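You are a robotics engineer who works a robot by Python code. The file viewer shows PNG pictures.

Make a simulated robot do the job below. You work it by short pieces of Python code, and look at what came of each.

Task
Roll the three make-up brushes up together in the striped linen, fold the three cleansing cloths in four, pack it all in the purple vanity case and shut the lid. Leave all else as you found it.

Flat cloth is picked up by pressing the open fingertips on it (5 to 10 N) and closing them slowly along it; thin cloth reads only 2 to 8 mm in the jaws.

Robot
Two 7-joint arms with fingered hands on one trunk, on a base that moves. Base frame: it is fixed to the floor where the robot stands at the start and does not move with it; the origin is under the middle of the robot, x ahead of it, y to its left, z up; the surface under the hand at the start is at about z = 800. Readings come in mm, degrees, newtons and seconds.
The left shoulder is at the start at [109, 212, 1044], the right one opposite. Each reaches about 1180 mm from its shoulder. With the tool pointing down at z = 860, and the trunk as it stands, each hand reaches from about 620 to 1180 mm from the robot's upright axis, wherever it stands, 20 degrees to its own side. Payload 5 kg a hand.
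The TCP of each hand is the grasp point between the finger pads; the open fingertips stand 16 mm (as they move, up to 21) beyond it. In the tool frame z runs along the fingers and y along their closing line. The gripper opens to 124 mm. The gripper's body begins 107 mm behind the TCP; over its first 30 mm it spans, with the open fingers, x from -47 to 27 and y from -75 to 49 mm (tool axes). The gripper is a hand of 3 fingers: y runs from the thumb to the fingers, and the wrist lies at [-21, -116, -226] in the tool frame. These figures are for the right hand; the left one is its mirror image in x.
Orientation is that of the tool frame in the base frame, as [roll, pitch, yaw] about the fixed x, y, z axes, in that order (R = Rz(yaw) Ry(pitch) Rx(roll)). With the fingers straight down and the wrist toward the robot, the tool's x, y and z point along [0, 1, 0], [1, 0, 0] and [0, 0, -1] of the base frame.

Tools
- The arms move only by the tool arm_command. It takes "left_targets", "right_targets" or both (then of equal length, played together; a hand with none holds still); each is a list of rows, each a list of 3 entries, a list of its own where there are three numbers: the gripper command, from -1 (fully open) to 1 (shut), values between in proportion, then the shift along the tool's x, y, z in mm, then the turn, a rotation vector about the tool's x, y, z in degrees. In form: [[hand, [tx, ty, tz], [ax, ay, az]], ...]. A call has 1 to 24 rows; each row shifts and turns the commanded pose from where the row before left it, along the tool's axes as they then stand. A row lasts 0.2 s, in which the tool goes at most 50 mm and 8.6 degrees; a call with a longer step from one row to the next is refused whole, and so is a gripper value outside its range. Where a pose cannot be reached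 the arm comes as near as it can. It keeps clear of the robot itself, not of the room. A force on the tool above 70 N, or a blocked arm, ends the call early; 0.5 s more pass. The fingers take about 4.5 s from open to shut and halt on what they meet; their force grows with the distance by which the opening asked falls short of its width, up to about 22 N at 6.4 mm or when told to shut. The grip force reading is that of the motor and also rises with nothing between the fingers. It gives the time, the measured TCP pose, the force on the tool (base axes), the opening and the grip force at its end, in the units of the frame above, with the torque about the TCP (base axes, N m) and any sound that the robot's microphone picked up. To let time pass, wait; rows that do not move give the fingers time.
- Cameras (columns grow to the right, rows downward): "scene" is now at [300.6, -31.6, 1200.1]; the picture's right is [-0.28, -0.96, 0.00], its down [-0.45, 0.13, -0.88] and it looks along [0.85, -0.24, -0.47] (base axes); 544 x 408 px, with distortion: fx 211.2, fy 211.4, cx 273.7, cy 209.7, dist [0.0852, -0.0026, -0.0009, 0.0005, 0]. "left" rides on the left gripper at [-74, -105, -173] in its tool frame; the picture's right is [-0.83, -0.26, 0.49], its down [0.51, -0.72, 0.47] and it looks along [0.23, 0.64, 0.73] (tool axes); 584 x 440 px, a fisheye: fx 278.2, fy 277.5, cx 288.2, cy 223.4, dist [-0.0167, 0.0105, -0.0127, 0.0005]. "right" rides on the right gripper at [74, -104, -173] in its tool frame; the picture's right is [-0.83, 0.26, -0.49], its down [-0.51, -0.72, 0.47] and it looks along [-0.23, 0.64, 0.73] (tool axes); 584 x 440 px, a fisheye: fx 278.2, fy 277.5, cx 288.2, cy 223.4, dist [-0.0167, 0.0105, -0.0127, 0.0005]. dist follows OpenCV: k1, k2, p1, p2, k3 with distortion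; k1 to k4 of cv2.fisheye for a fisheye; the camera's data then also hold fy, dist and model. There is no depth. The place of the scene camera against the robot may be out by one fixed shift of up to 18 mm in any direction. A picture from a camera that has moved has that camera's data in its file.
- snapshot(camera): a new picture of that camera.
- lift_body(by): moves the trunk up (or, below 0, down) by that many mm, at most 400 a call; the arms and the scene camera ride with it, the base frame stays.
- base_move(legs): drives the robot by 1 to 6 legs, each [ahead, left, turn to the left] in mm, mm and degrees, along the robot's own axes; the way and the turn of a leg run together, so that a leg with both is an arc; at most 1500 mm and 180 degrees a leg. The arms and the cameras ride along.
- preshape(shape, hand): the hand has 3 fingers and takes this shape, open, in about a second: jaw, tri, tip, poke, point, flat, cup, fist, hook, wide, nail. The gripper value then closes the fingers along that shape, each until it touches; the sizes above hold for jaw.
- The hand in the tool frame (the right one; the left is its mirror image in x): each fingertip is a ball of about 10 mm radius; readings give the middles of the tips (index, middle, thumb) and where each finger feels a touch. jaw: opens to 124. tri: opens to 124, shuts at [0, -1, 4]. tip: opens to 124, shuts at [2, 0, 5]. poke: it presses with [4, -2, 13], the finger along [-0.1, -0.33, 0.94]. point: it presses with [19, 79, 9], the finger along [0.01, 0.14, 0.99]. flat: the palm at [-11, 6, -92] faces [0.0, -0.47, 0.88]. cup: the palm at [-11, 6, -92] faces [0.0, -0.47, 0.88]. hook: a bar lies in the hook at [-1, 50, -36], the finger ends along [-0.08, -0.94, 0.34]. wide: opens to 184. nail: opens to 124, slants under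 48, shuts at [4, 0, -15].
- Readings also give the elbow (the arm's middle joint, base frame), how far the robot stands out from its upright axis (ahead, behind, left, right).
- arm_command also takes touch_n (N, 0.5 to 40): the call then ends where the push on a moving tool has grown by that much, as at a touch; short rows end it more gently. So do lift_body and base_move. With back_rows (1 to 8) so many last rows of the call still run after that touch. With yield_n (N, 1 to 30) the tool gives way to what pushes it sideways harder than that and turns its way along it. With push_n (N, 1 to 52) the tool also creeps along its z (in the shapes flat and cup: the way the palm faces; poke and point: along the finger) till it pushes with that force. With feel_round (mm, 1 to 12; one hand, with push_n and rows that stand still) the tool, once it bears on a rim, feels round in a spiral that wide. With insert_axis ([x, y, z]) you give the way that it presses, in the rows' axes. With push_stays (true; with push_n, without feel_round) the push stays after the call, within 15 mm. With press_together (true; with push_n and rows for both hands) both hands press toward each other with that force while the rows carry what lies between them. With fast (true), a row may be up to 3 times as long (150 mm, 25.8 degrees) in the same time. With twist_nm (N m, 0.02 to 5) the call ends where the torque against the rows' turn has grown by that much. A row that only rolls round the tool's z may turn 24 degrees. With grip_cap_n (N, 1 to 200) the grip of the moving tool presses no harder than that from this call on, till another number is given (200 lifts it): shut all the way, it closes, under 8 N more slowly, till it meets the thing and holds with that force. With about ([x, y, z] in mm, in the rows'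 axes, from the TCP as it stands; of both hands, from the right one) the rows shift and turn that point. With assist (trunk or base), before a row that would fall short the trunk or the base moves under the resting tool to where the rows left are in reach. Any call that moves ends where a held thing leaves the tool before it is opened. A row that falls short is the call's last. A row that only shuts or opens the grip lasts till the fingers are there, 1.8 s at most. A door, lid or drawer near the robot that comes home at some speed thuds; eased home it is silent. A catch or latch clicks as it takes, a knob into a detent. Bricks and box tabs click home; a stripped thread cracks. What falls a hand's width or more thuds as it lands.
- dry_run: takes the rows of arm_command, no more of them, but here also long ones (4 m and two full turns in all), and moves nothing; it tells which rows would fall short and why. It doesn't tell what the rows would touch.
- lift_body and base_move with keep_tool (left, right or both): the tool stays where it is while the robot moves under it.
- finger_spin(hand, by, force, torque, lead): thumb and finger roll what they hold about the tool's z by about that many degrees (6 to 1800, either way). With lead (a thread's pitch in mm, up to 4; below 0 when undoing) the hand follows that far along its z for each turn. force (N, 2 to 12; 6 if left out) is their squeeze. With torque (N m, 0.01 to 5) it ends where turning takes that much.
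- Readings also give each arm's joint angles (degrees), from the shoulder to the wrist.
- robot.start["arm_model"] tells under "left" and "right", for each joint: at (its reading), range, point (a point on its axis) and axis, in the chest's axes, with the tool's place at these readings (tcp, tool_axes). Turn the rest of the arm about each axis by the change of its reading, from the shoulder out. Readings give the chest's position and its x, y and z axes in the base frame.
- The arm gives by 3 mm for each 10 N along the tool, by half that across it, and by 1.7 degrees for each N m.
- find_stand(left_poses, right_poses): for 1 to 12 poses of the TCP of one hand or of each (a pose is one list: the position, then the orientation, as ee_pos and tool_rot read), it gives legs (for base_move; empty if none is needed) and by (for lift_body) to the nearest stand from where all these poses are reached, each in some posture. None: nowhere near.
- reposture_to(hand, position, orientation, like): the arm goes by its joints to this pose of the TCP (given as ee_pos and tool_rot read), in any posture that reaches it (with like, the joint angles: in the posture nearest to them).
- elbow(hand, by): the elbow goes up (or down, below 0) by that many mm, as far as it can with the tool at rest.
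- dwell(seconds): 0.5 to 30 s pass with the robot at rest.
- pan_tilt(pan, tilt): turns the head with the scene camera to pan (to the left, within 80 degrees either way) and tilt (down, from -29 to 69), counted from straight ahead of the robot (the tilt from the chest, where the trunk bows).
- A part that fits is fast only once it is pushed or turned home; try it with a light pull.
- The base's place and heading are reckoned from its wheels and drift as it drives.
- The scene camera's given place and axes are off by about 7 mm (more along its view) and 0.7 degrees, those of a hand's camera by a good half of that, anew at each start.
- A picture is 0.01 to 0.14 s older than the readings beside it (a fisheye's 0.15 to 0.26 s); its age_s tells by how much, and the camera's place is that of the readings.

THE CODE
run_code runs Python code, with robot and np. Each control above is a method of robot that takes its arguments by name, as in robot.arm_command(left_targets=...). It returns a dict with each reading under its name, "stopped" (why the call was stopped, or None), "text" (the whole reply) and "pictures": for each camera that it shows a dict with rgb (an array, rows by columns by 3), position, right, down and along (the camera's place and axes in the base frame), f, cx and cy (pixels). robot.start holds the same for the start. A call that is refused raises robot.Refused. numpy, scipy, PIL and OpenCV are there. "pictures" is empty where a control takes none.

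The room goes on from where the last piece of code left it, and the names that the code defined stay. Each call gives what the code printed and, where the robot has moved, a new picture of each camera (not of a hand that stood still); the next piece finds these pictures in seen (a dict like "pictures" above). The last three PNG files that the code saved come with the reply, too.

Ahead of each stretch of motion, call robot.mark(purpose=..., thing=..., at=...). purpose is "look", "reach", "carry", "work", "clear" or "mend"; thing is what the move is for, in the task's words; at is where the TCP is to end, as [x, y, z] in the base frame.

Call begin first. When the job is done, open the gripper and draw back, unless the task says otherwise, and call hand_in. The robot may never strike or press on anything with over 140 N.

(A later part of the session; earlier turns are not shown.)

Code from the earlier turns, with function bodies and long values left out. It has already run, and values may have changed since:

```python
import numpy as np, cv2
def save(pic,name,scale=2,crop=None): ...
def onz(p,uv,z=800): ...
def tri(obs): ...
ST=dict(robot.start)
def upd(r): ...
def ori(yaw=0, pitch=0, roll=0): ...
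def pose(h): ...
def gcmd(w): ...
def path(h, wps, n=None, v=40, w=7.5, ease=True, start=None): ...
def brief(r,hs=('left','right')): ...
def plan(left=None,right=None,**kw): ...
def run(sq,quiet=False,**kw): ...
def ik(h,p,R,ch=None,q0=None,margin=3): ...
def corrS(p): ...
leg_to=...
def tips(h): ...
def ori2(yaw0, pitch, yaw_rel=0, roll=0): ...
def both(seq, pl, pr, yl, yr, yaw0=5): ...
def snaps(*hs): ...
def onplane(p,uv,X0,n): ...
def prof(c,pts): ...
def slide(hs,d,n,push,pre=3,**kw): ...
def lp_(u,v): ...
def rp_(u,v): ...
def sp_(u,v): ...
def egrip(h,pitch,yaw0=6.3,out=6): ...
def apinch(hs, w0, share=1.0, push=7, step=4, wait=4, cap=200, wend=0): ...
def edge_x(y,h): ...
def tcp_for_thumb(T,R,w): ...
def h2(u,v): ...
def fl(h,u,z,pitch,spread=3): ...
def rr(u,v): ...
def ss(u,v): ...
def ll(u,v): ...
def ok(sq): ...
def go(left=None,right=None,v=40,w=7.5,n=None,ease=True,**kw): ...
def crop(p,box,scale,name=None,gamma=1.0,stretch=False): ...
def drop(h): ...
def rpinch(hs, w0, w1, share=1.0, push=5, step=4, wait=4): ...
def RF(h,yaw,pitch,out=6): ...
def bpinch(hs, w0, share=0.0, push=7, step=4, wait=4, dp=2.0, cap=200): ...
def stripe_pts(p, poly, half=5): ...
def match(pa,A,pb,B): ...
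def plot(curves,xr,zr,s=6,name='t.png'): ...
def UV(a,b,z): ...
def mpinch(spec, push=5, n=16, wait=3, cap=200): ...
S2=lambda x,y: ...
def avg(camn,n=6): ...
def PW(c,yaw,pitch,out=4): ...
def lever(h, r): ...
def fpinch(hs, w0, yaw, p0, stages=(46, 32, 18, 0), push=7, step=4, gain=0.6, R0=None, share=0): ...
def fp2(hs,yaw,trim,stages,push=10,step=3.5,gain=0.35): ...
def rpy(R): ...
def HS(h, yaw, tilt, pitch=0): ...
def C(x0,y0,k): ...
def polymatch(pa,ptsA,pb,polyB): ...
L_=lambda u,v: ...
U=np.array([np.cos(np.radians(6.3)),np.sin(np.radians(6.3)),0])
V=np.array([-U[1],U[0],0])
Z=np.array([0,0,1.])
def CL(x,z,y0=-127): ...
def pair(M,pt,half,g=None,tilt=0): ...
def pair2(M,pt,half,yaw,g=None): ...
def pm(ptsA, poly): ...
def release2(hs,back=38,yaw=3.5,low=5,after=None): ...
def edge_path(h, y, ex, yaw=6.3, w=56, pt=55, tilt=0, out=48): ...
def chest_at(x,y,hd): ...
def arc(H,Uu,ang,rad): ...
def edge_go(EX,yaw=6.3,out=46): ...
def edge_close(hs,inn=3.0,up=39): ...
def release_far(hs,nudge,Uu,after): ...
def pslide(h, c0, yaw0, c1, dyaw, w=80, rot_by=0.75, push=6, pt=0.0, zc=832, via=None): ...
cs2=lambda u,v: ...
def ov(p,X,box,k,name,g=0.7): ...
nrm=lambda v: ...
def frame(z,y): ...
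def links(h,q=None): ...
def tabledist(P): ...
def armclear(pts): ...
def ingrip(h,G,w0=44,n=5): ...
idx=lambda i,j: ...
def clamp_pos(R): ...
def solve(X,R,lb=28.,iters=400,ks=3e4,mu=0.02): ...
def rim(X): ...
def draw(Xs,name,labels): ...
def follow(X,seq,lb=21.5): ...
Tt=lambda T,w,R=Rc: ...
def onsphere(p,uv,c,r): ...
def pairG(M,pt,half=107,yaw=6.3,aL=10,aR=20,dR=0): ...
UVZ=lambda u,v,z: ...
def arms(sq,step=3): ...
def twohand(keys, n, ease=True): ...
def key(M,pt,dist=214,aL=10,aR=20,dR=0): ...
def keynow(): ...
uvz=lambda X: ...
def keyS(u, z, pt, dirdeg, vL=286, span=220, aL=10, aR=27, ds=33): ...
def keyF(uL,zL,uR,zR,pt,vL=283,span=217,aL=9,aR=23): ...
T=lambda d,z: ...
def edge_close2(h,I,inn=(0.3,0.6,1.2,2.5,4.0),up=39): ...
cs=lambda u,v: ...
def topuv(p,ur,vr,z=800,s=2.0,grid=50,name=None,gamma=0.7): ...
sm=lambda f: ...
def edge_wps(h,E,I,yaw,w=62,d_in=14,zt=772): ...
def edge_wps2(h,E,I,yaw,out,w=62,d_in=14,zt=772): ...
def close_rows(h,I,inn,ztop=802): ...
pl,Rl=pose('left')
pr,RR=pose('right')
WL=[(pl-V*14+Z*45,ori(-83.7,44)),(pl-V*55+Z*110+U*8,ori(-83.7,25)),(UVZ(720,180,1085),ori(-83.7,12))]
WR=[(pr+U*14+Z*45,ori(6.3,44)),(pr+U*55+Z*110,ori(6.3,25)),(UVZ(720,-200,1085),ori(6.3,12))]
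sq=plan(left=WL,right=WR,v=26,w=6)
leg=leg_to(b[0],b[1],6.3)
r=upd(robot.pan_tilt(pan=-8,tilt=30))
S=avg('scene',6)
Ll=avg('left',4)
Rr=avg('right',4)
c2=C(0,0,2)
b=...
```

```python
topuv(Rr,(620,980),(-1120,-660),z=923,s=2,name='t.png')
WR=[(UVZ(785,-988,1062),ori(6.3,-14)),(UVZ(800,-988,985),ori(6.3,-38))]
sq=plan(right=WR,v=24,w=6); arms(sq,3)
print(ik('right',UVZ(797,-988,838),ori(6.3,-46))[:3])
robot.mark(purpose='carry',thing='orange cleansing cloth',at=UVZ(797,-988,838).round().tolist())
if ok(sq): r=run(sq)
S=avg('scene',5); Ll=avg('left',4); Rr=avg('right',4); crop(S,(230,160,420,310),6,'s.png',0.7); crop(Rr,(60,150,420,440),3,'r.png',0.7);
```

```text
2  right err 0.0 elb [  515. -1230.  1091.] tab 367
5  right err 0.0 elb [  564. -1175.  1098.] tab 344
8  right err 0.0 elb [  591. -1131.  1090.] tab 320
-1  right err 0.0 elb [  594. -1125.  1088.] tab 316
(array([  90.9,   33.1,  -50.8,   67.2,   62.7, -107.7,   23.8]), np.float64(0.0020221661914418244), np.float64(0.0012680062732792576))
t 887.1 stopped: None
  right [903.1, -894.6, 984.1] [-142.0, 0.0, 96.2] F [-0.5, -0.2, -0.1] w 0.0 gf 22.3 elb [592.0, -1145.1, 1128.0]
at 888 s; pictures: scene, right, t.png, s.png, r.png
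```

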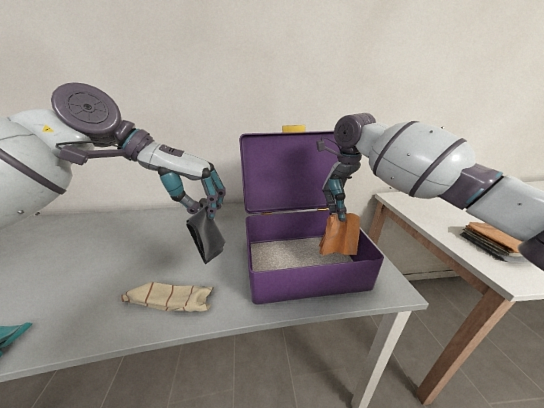

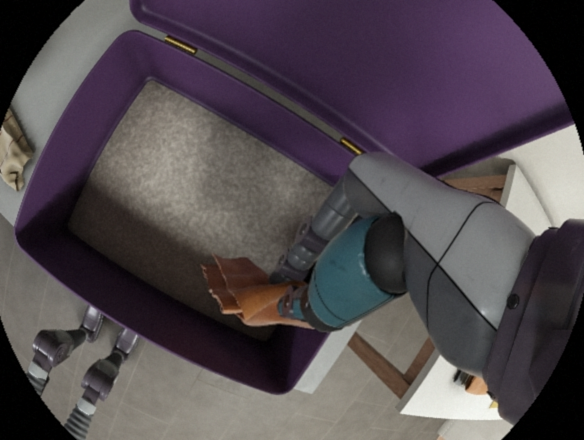

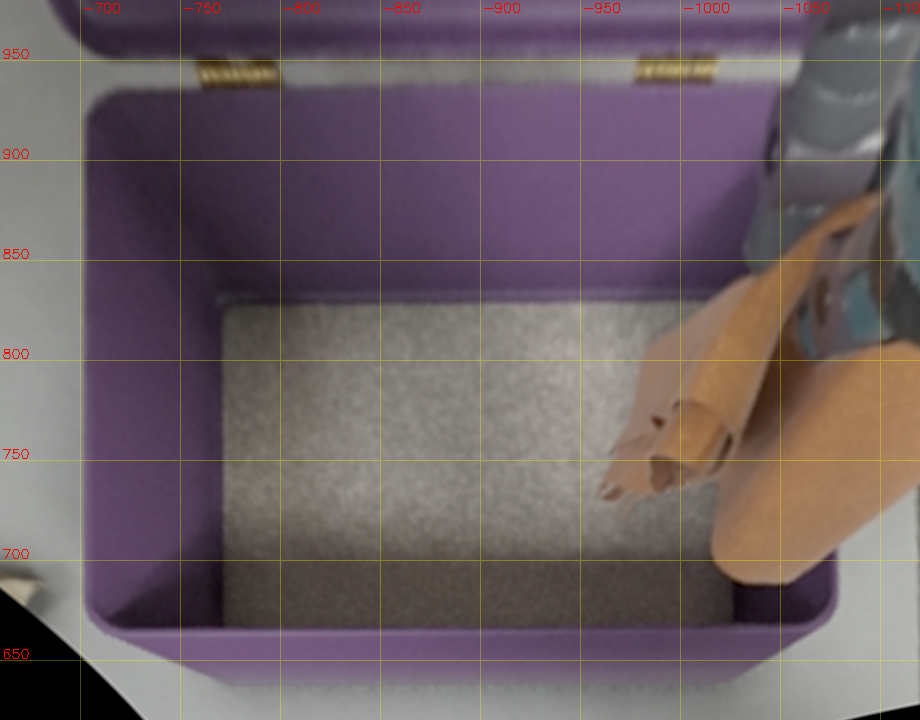

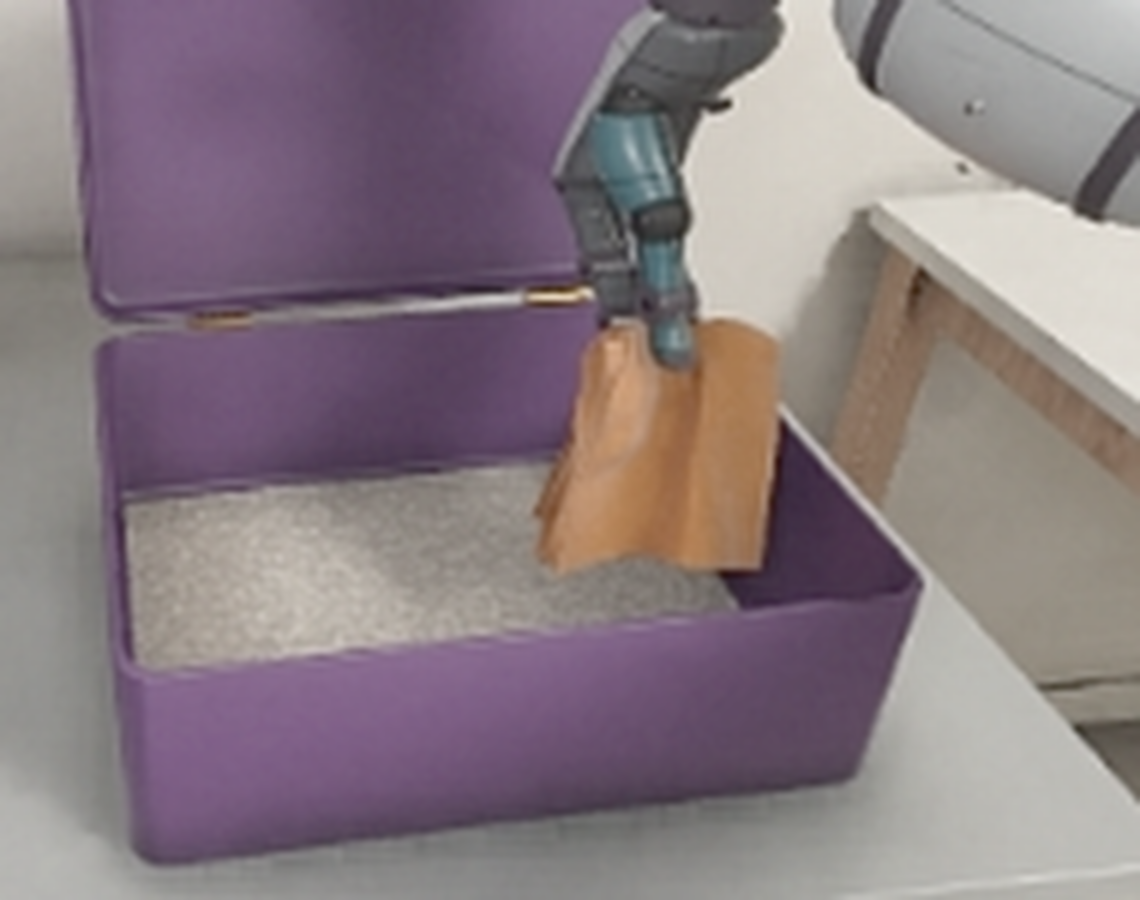

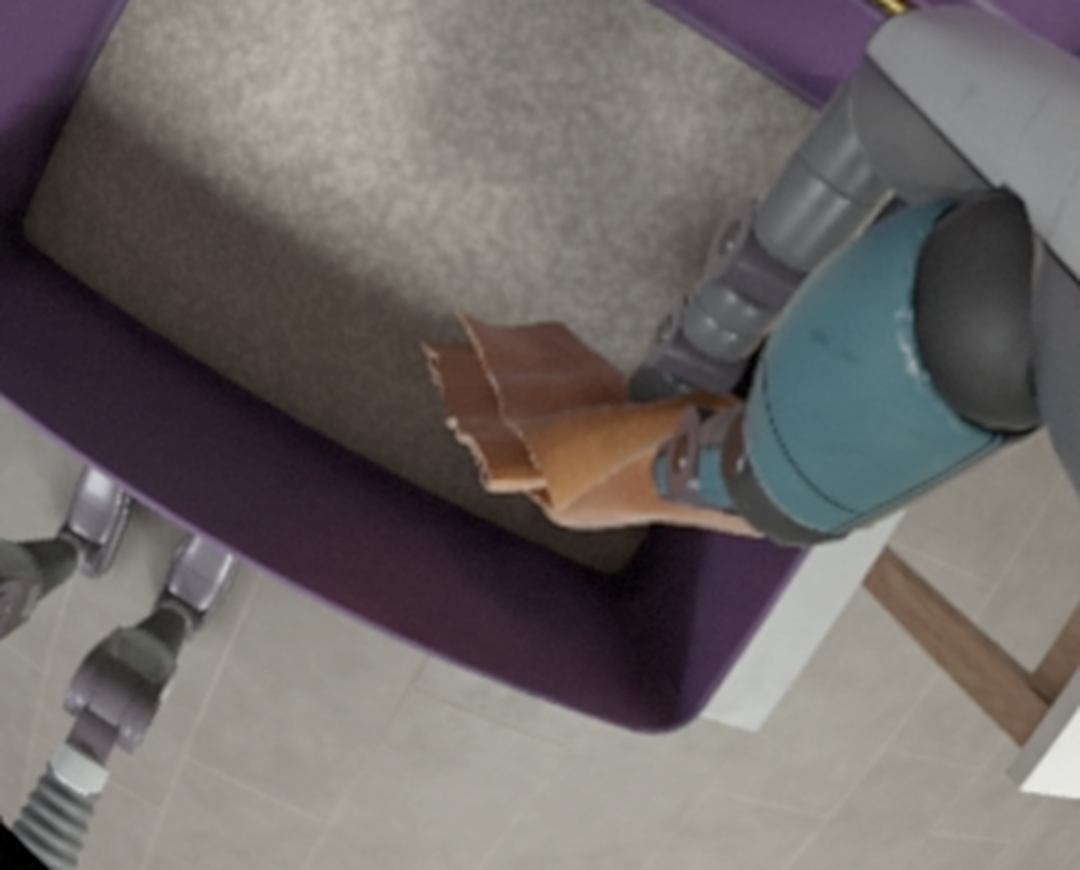

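```python
cs=lambda u,v:C(230,160,6)(u-12,v); cr=C(60,150,3)
for a,b in [((422,342),(540,558)),((456,311),(535,515)),((562,322),(560,572))]:
    X,e=tri([(Rr,cr(*a)),(S,cs(*b))]); print(uvz(X),e)
crop(Ll,(220,100,360,230),8,'l.png',0.7);
```

```text
[ 756. -923.  886.] [0.8, 0.8]
[ 776. -927.  898.] [0.3, 0.3]
[ 786. -961.  844.] [10.0, 10.0]
at 888 s; pictures: l.png
```

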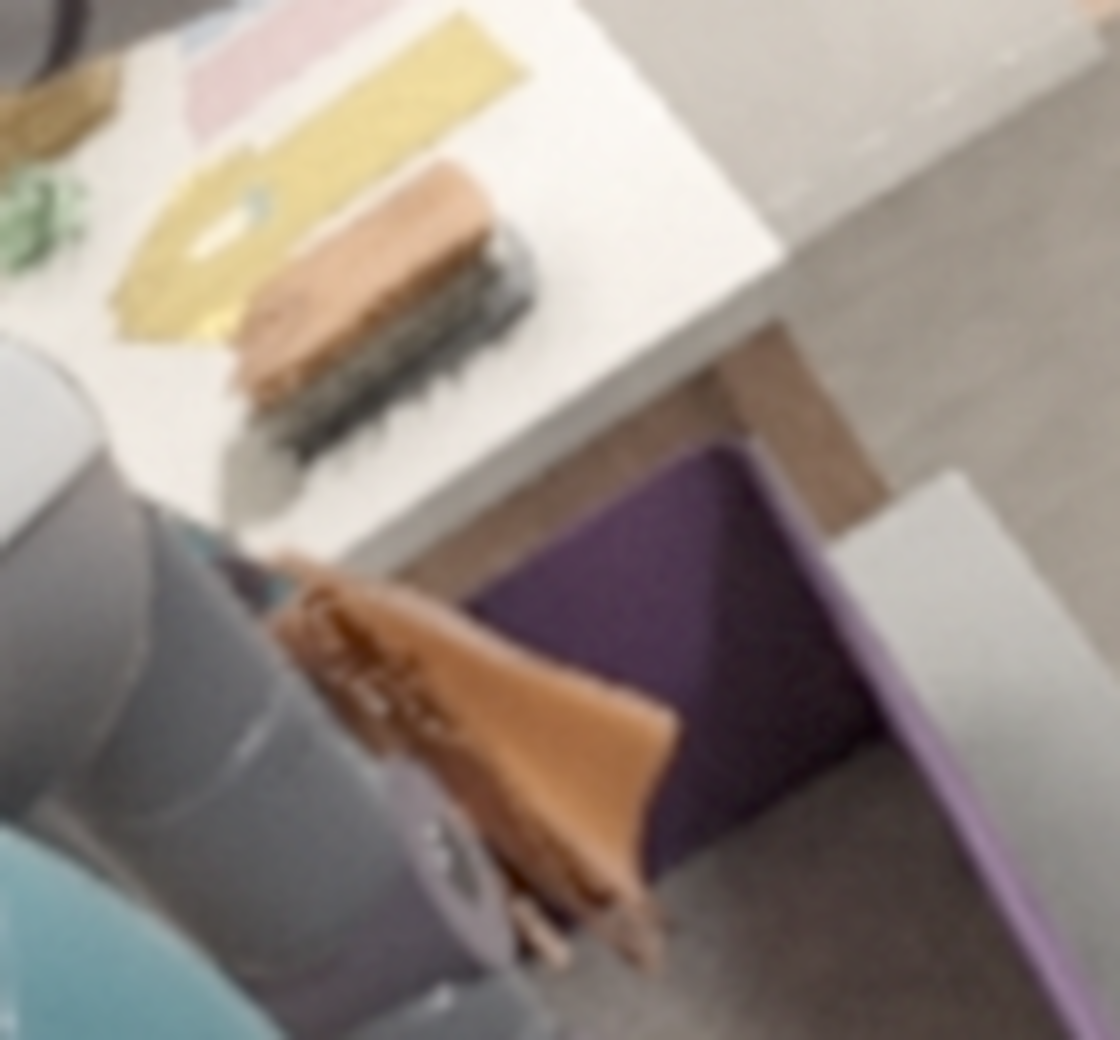

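```python
print(uvz(tri([(Ll,C(220,100,8)(680,718)),(S,cs(757,570))])[0]))
WR=[(UVZ(772,-990,925),ori(6.3,-42)),(UVZ(766,-990,898),ori(6.3,-44)),(UVZ(795,-990,872),ori(6.3,-46)),(UVZ(815,-990,846),ori(6.3,-48)),(UVZ(806,-990,836),ori(6.3,-49)),(UVZ(794,-990,835),ori(6.3,-49))]
sq=plan(right=WR,v=15,w=5); arms(sq,4)
if ok(sq): r=run(sq); print([l for l in r['text'].split('\n') if 'leant' in l])
S=avg('scene',5); Ll=avg('left',4); Rr=avg('right',4); crop(Rr,(100,150,420,440),3,'r.png',0.6); topuv(Rr,(650,950),(-1090,-790),z=810,s=3,name='t.png');
```

```text
[  724. -1025.   887.]
3  right err 0.0 elb [  580. -1155.  1105.] tab 325
7  right err 0.0 elb [  584. -1140.  1085.] tab 274
11  right err 0.0 elb [  606. -1092.  1075.] tab 224
-1  right err 0.0 elb [  598. -1106.  1070.] tab 220
t 891.1 stopped: None
  right [898.1, -896.7, 836.1] [-131.0, 0.0, 96.3] F [-0.2, -0.5, -0.1] w 0.0 gf 21.7 elb [598.1, -1106.1, 1067.1]
[]
at 892 s; pictures: scene, right, r.png, t.png
```

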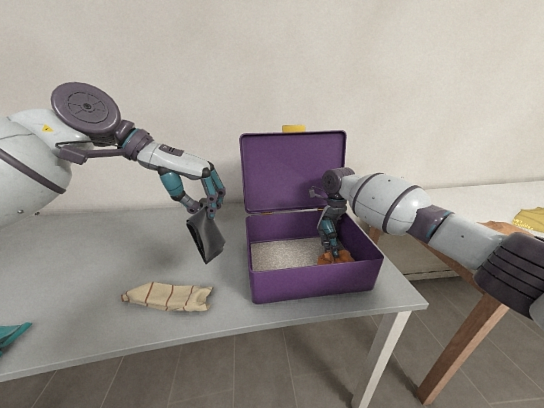

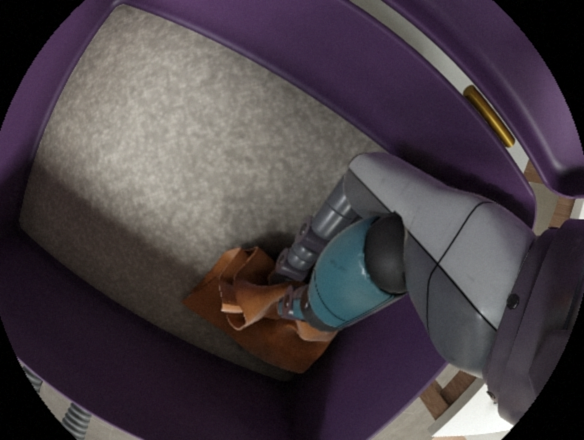

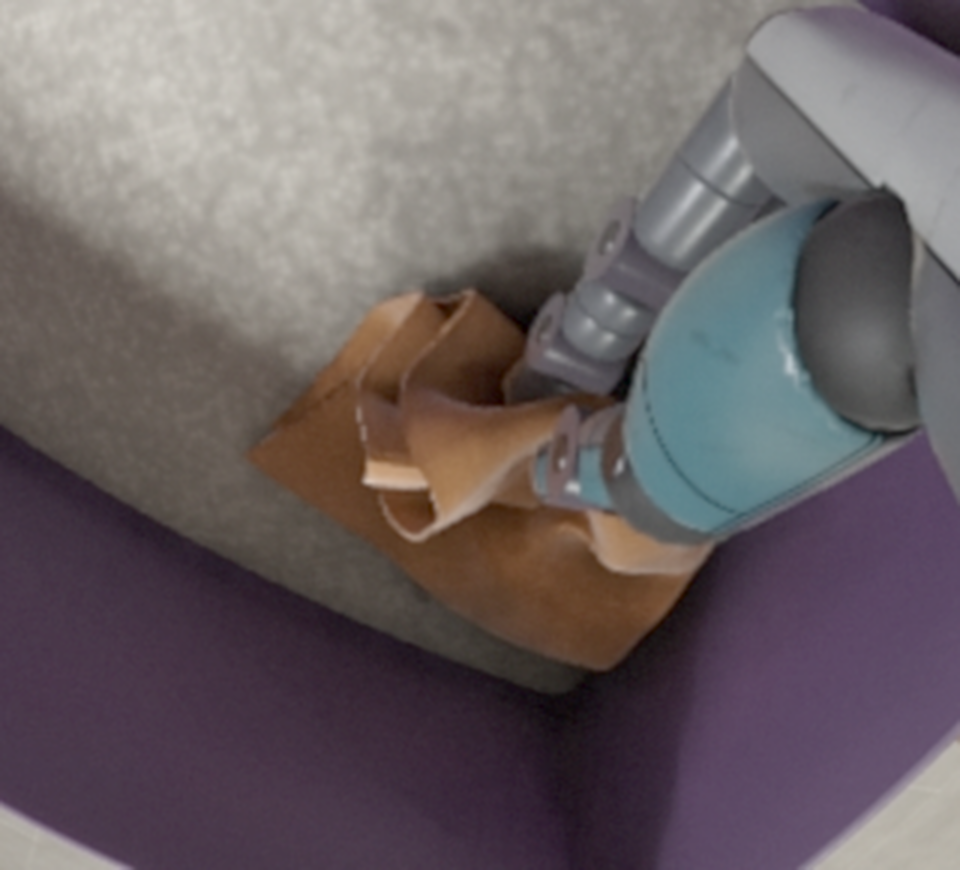

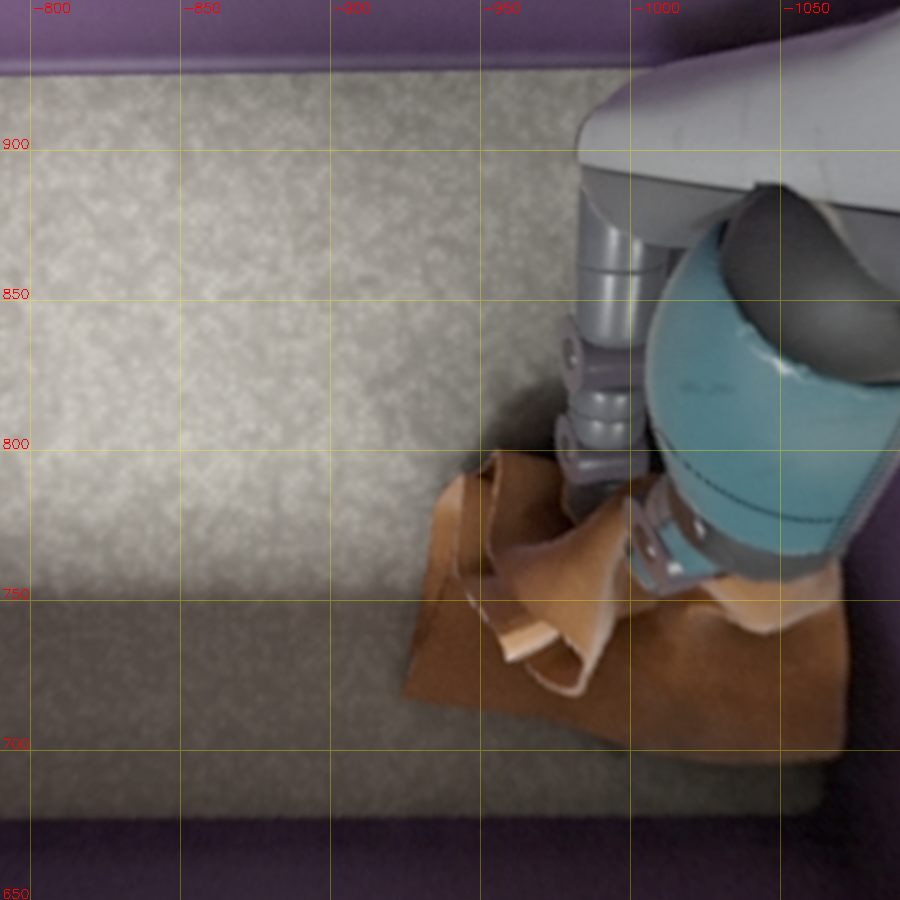

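```python
r=go(right=[(UVZ(810,-988,838),ori(6.3,-50)),(UVZ(824,-986,835),ori(6.3,-51))],v=9)
Rr=avg('right',4); crop(Rr,(100,150,420,440),3,'r.png',0.6); topuv(Rr,(650,950),(-1090,-790),z=810,s=3,name='t.png');
```

```text
t 893.0 stopped: None
  right [927.0, -889.2, 834.4] [-129.1, 0.1, 96.2] F [-0.4, -0.2, -0.3] w 0.0 gf 22.0 elb [620.0, -1064.1, 1078.0]
at 894 s; pictures: scene, right, r.png, t.png
```

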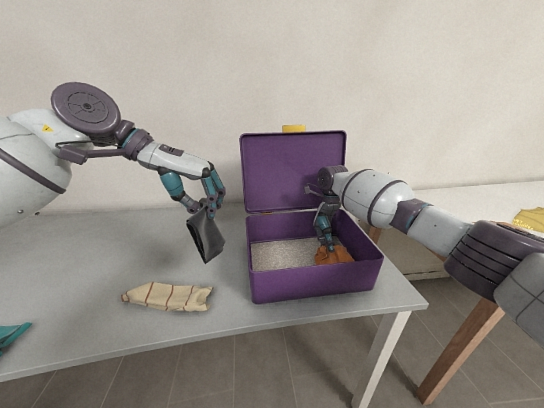

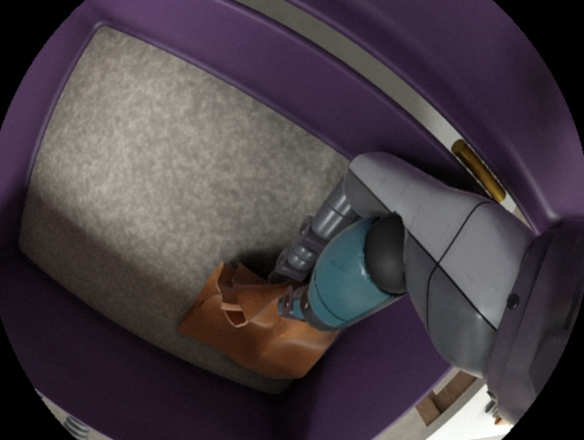

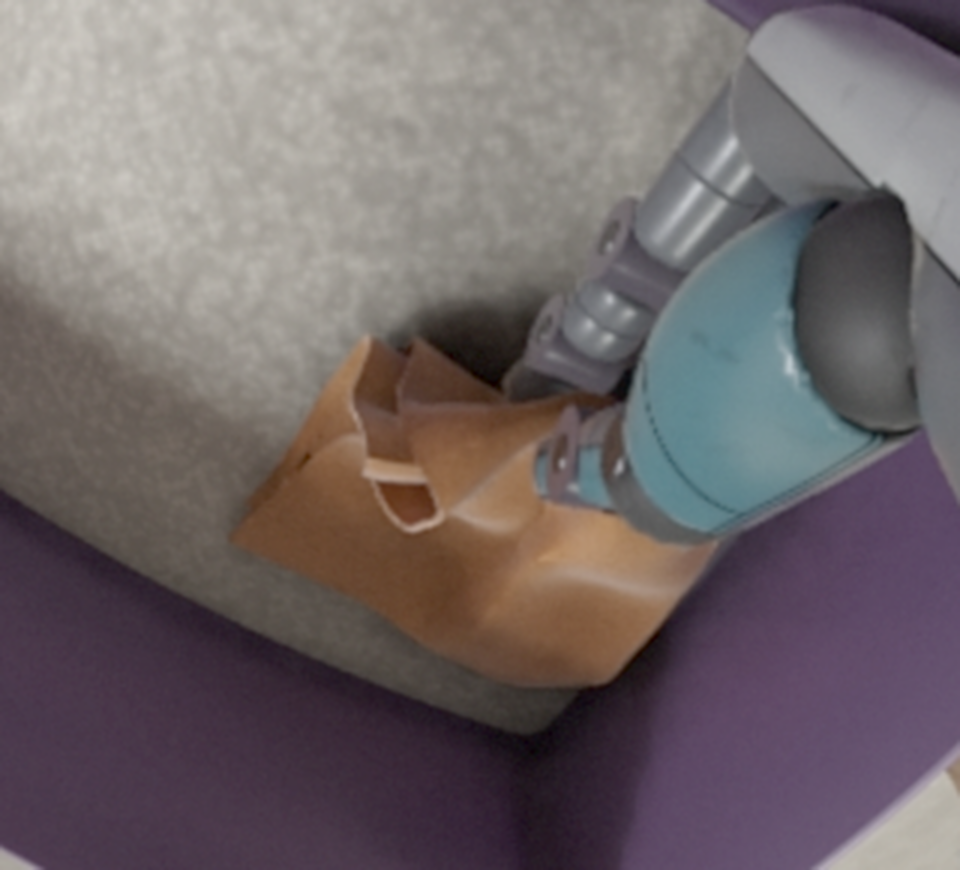

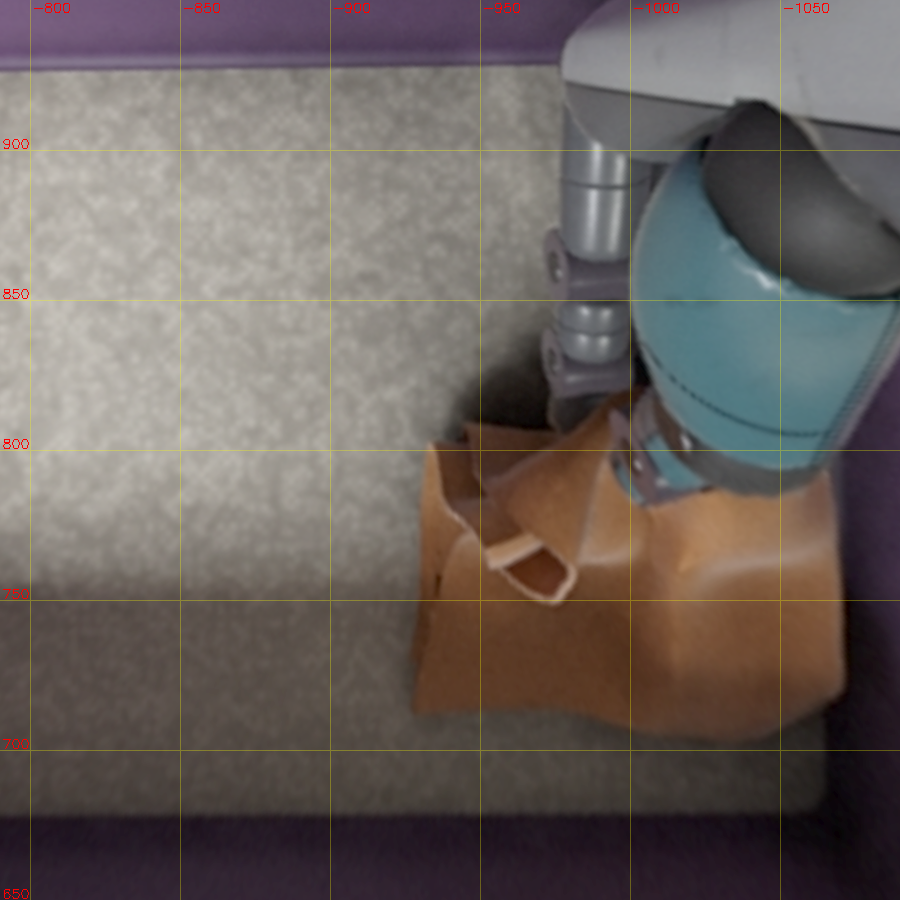

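```python
p_,R_=pose('right')
s=[(p_-R_[:,1]*k,R_,gcmd(x)) for k,x in ((2,14),(6,20),(10,26),(12,30),(12,32))]
s+=path('right',[(UVZ(826,-986,849),ori(6.3,-38),gcmd(34)),(UVZ(842,-986,861),ori(6.3,-22),gcmd(36)),(UVZ(844,-988,900),ori(6.3,-10),gcmd(40))],start=s[-1][:2],n=9)
sq={'right':s}
robot.mark(purpose='clear',thing='orange cleansing cloth',at=s[-1][0].round().tolist())
if ok(sq): r=run(sq); print([l for l in r['text'].split('\n') if 'leant' in l])
Rr=avg('right',4); crop(Rr,(80,180,400,440),3,'r.png',0.6); topuv(Rr,(650,950),(-1090,-790),z=810,s=3,name='t.png');
```

```text
t 897.5 stopped: None
  right [947.5, -889.5, 899.8] [-169.9, -0.1, 96.5] F [-0.5, -0.3, 0.0] w 40.7 gf 0.1 elb [538.9, -1199.8, 1078.0]
[]
at 898 s; pictures: scene, right, r.png, t.png
```

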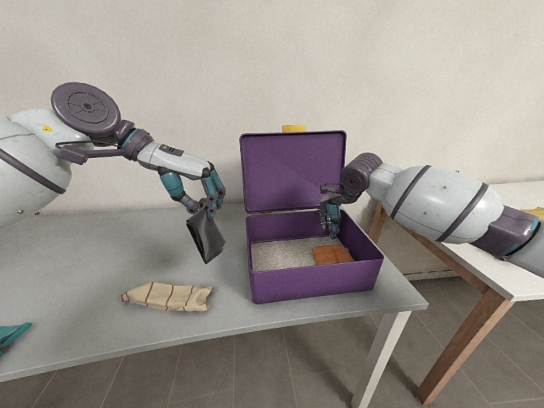

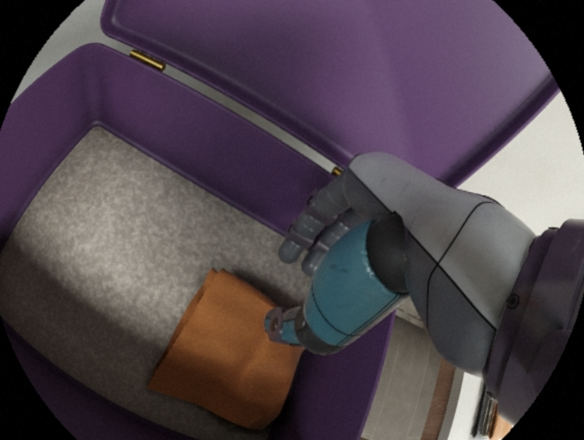

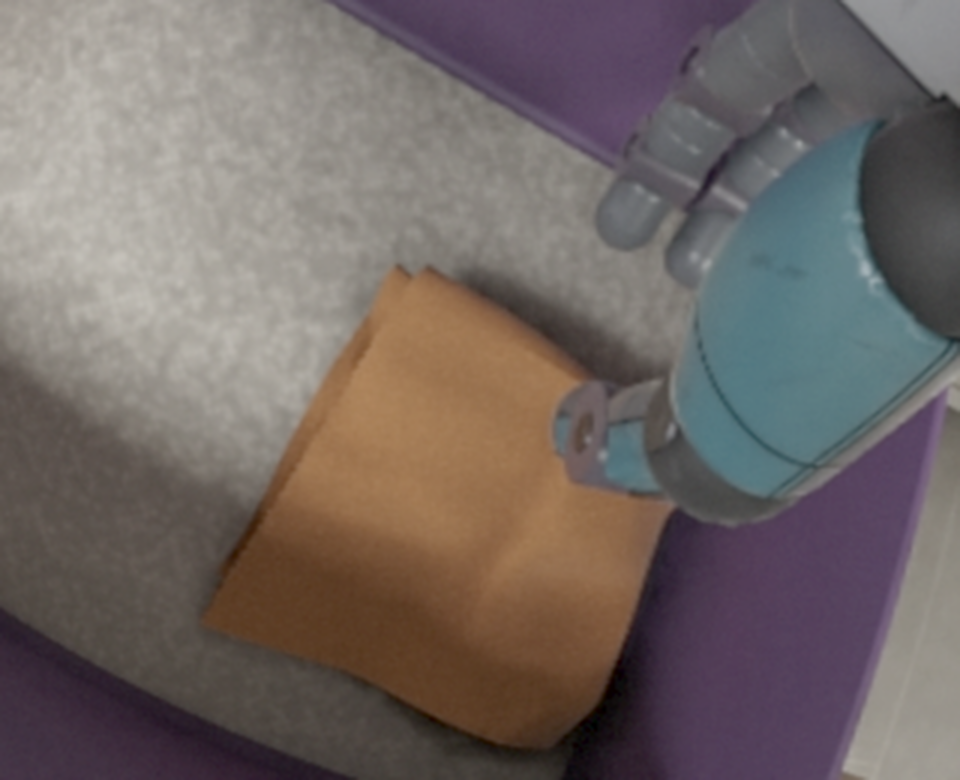

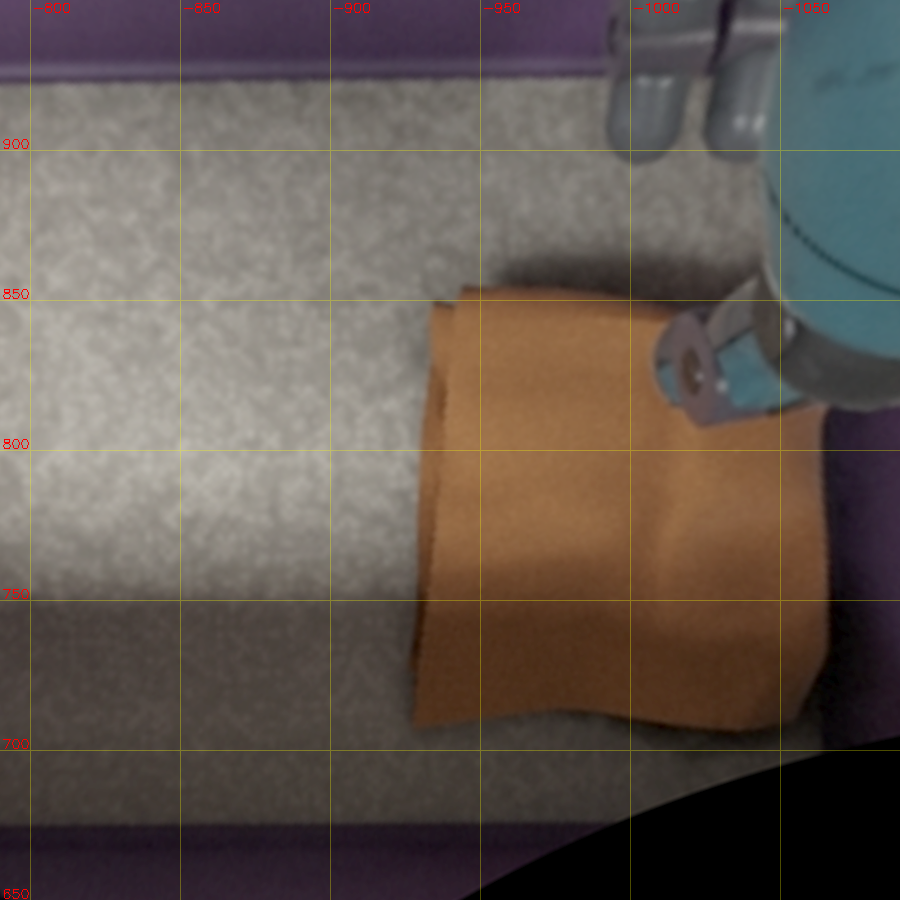

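```python
WR=[(UVZ(815,-1000,985),ori(6.3,0),gcmd(50)),(UVZ(720,-1110,1030),ori(6.3,5)),(UVZ(660,-1165,1020),ori(6.3,8))]
WL=[(UVZ(735,-690,1088),ori(-83.7,-2)),(UVZ(750,-780,1065),ori(-83.7,-20)),(UVZ(752,-800,985),ori(-83.7,-38))]
sq=plan(left=WL,right=WR,v=30,w=6); arms(sq,3)
print(ik('left',UVZ(752,-853,836),ori(-83.7,-50))[:3])
robot.mark(purpose='carry',thing='grey cleansing cloth',at=UVZ(752,-853,836).round().tolist())
if ok(sq): r=run(sq)
S=avg('scene',5); Ll=avg('left',4); Rr=avg('right',4); crop(S,(220,160,400,310),6,'s.png',0.6); crop(Ll,(180,170,500,440),3,'l.png',0.6);
```

```text
2  left err 0.0 elb [ 512. -175. 1144.] tab 364 right err 0.0 elb [  514. -1234.  1101.] tab 346 gap 339.0
5  left err 0.0 elb [ 569. -256. 1183.] tab 390 right err 0.0 elb [  465. -1280.  1121.] tab 389 gap 300.0
8  left err 0.0 elb [ 601. -332. 1206.] tab 411 right err 0.0 elb [  378. -1336.  1157.] tab 407 gap 322.0
11  left err 0.0 elb [ 614. -385. 1200.] tab 394 right err 0.0 elb [  287. -1367.  1199.] tab 397 gap 361.0
-1  left err 0.0 elb [ 615. -391. 1197.] tab 382 right err 0.0 elb [  274. -1370.  1207.] tab 394 gap 366.0
(array([ 110.5,   -5.1,  -93.3,   59.2, -102.2,   95. ,  155.2]), np.float64(0.001664148726259695), np.float64(0.0010393302579695877))
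t 900.9 stopped: None
  left [835.3, -712.4, 984.4] [-142.0, -0.1, 6.4] F [-0.2, -0.8, 0.2] w 3.4 gf 21.9 elb [614.9, -391.0, 1197.1]
  right [783.7, -1085.7, 1020.2] [172.3, 0.0, 96.5] F [0.0, 0.1, -0.4] w 49.0 gf 0.1 elb [273.9, -1368.9, 1207.2]
at 901 s; pictures: scene, right, left, s.png, l.png
```

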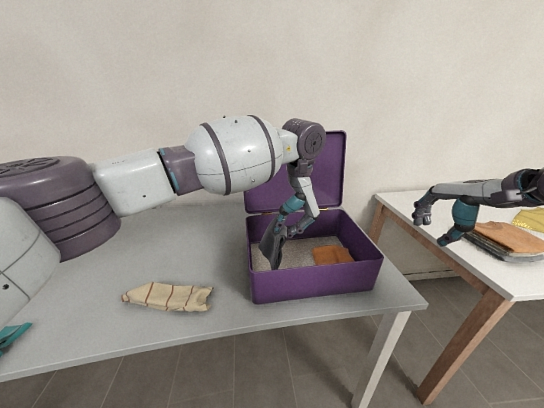

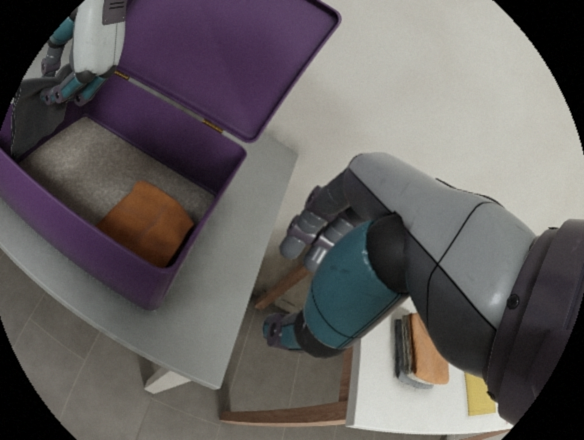

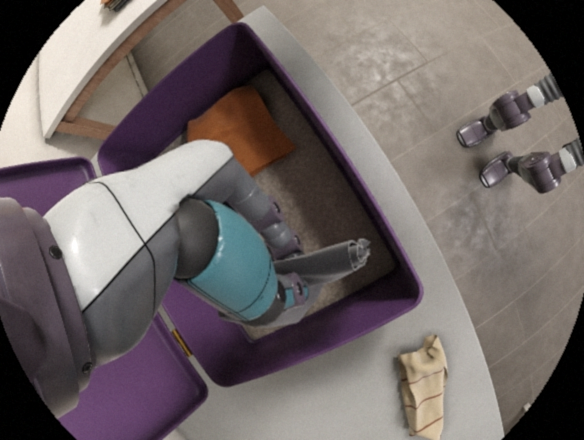

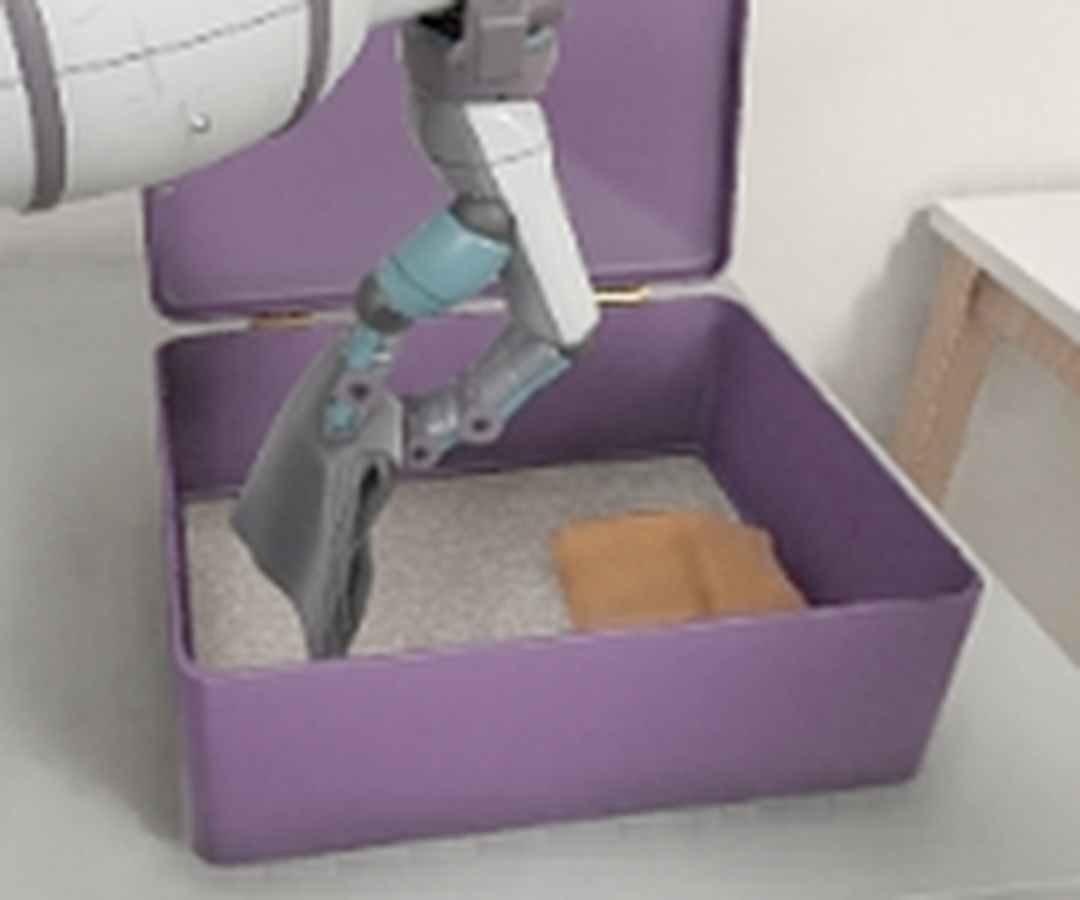

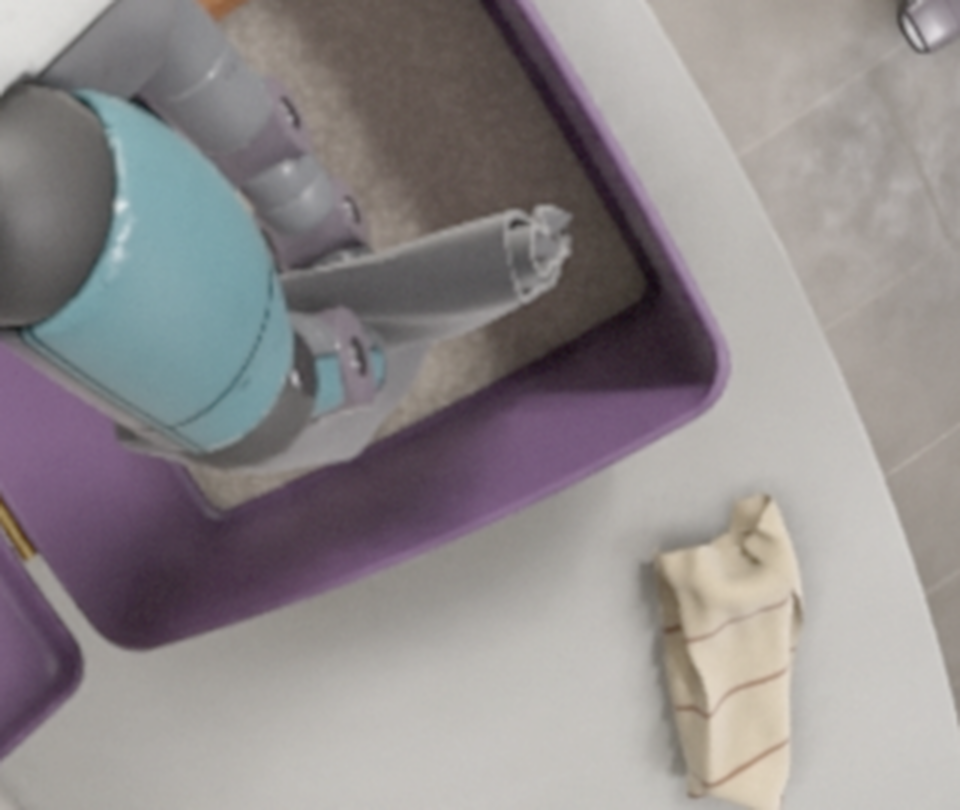

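```python
cs=lambda u,v:C(220,160,6)(u-12,v); cl=C(180,170,3)
for a,b in [((355,457),(231,520)),((572,217),(330,660))]:
    X,e=tri([(Ll,cl(*a)),(S,cs(*b))]); print(uvz(X),e)
crop(Rr,(0,40,130,180),7,'r.png',0.55);
```

```text
[ 799. -735.  898.] [2.4, 2.4]
[ 685. -775.  907.] [5.0, 5.0]
at 901 s; pictures: r.png
```

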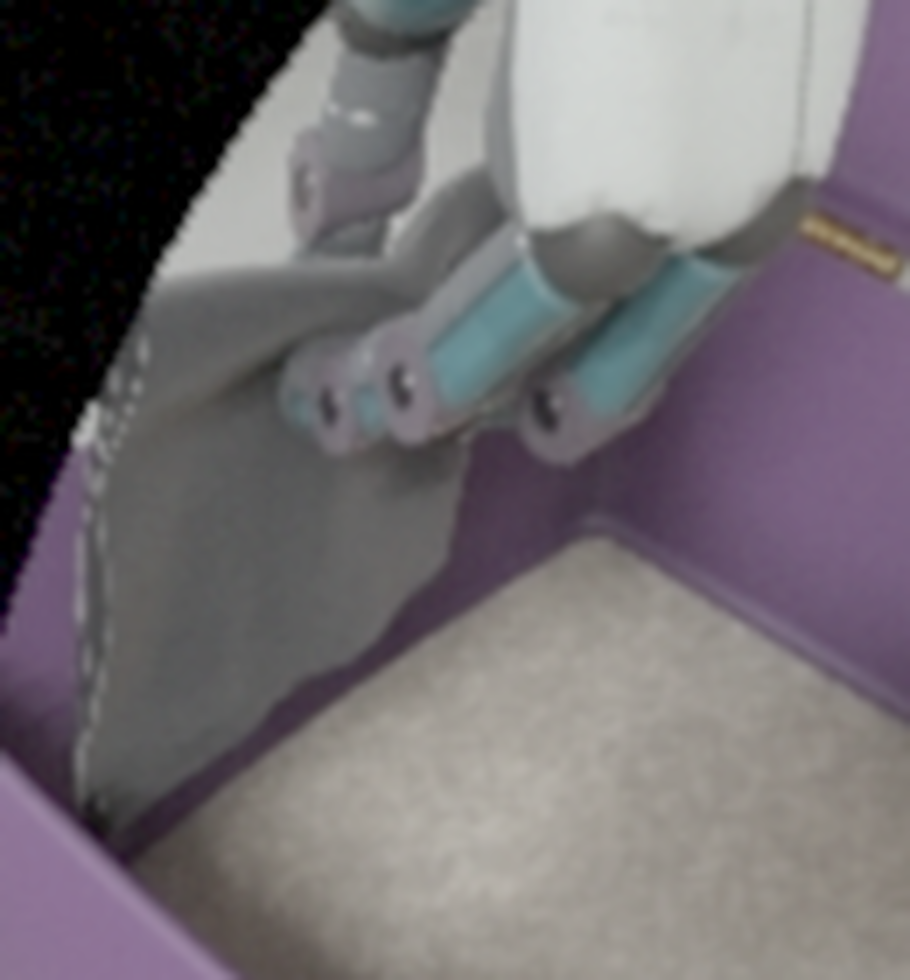

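```python
WL=[(UVZ(759,-797,930),ori(-83.7,-41)),(UVZ(760,-792,895),ori(-83.7,-43)),(UVZ(759,-822,872),ori(-83.7,-46)),(UVZ(758,-847,848),ori(-83.7,-49)),(UVZ(757,-857,837),ori(-83.7,-50))]
sq=plan(left=WL,v=15,w=5); arms(sq,4)
if ok(sq): r=run(sq); print([l for l in r['text'].split('\n') if 'leant' in l])
S=avg('scene',4); Ll=avg('left',4); crop(Ll,(180,170,500,440),3,'l.png',0.6); topuv(Ll,(650,950),(-990,-690),z=810,s=3,name='t.png');
```

```text
3  left err 0.0 elb [ 616. -403. 1176.] tab 330
7  left err 0.0 elb [ 617. -422. 1154.] tab 276
11  left err 0.0 elb [ 618. -494. 1138.] tab 234
-1  left err 0.0 elb [ 616. -513. 1132.] tab 220
t 904.3 stopped: None
  left [845.4, -769.7, 837.2] [-130.2, 0.2, 6.3] F [-0.1, -1.0, 0.3] w 3.4 gf 22.0 elb [616.0, -512.1, 1130.9]
[]
at 904 s; pictures: scene, left, l.png, t.png
```

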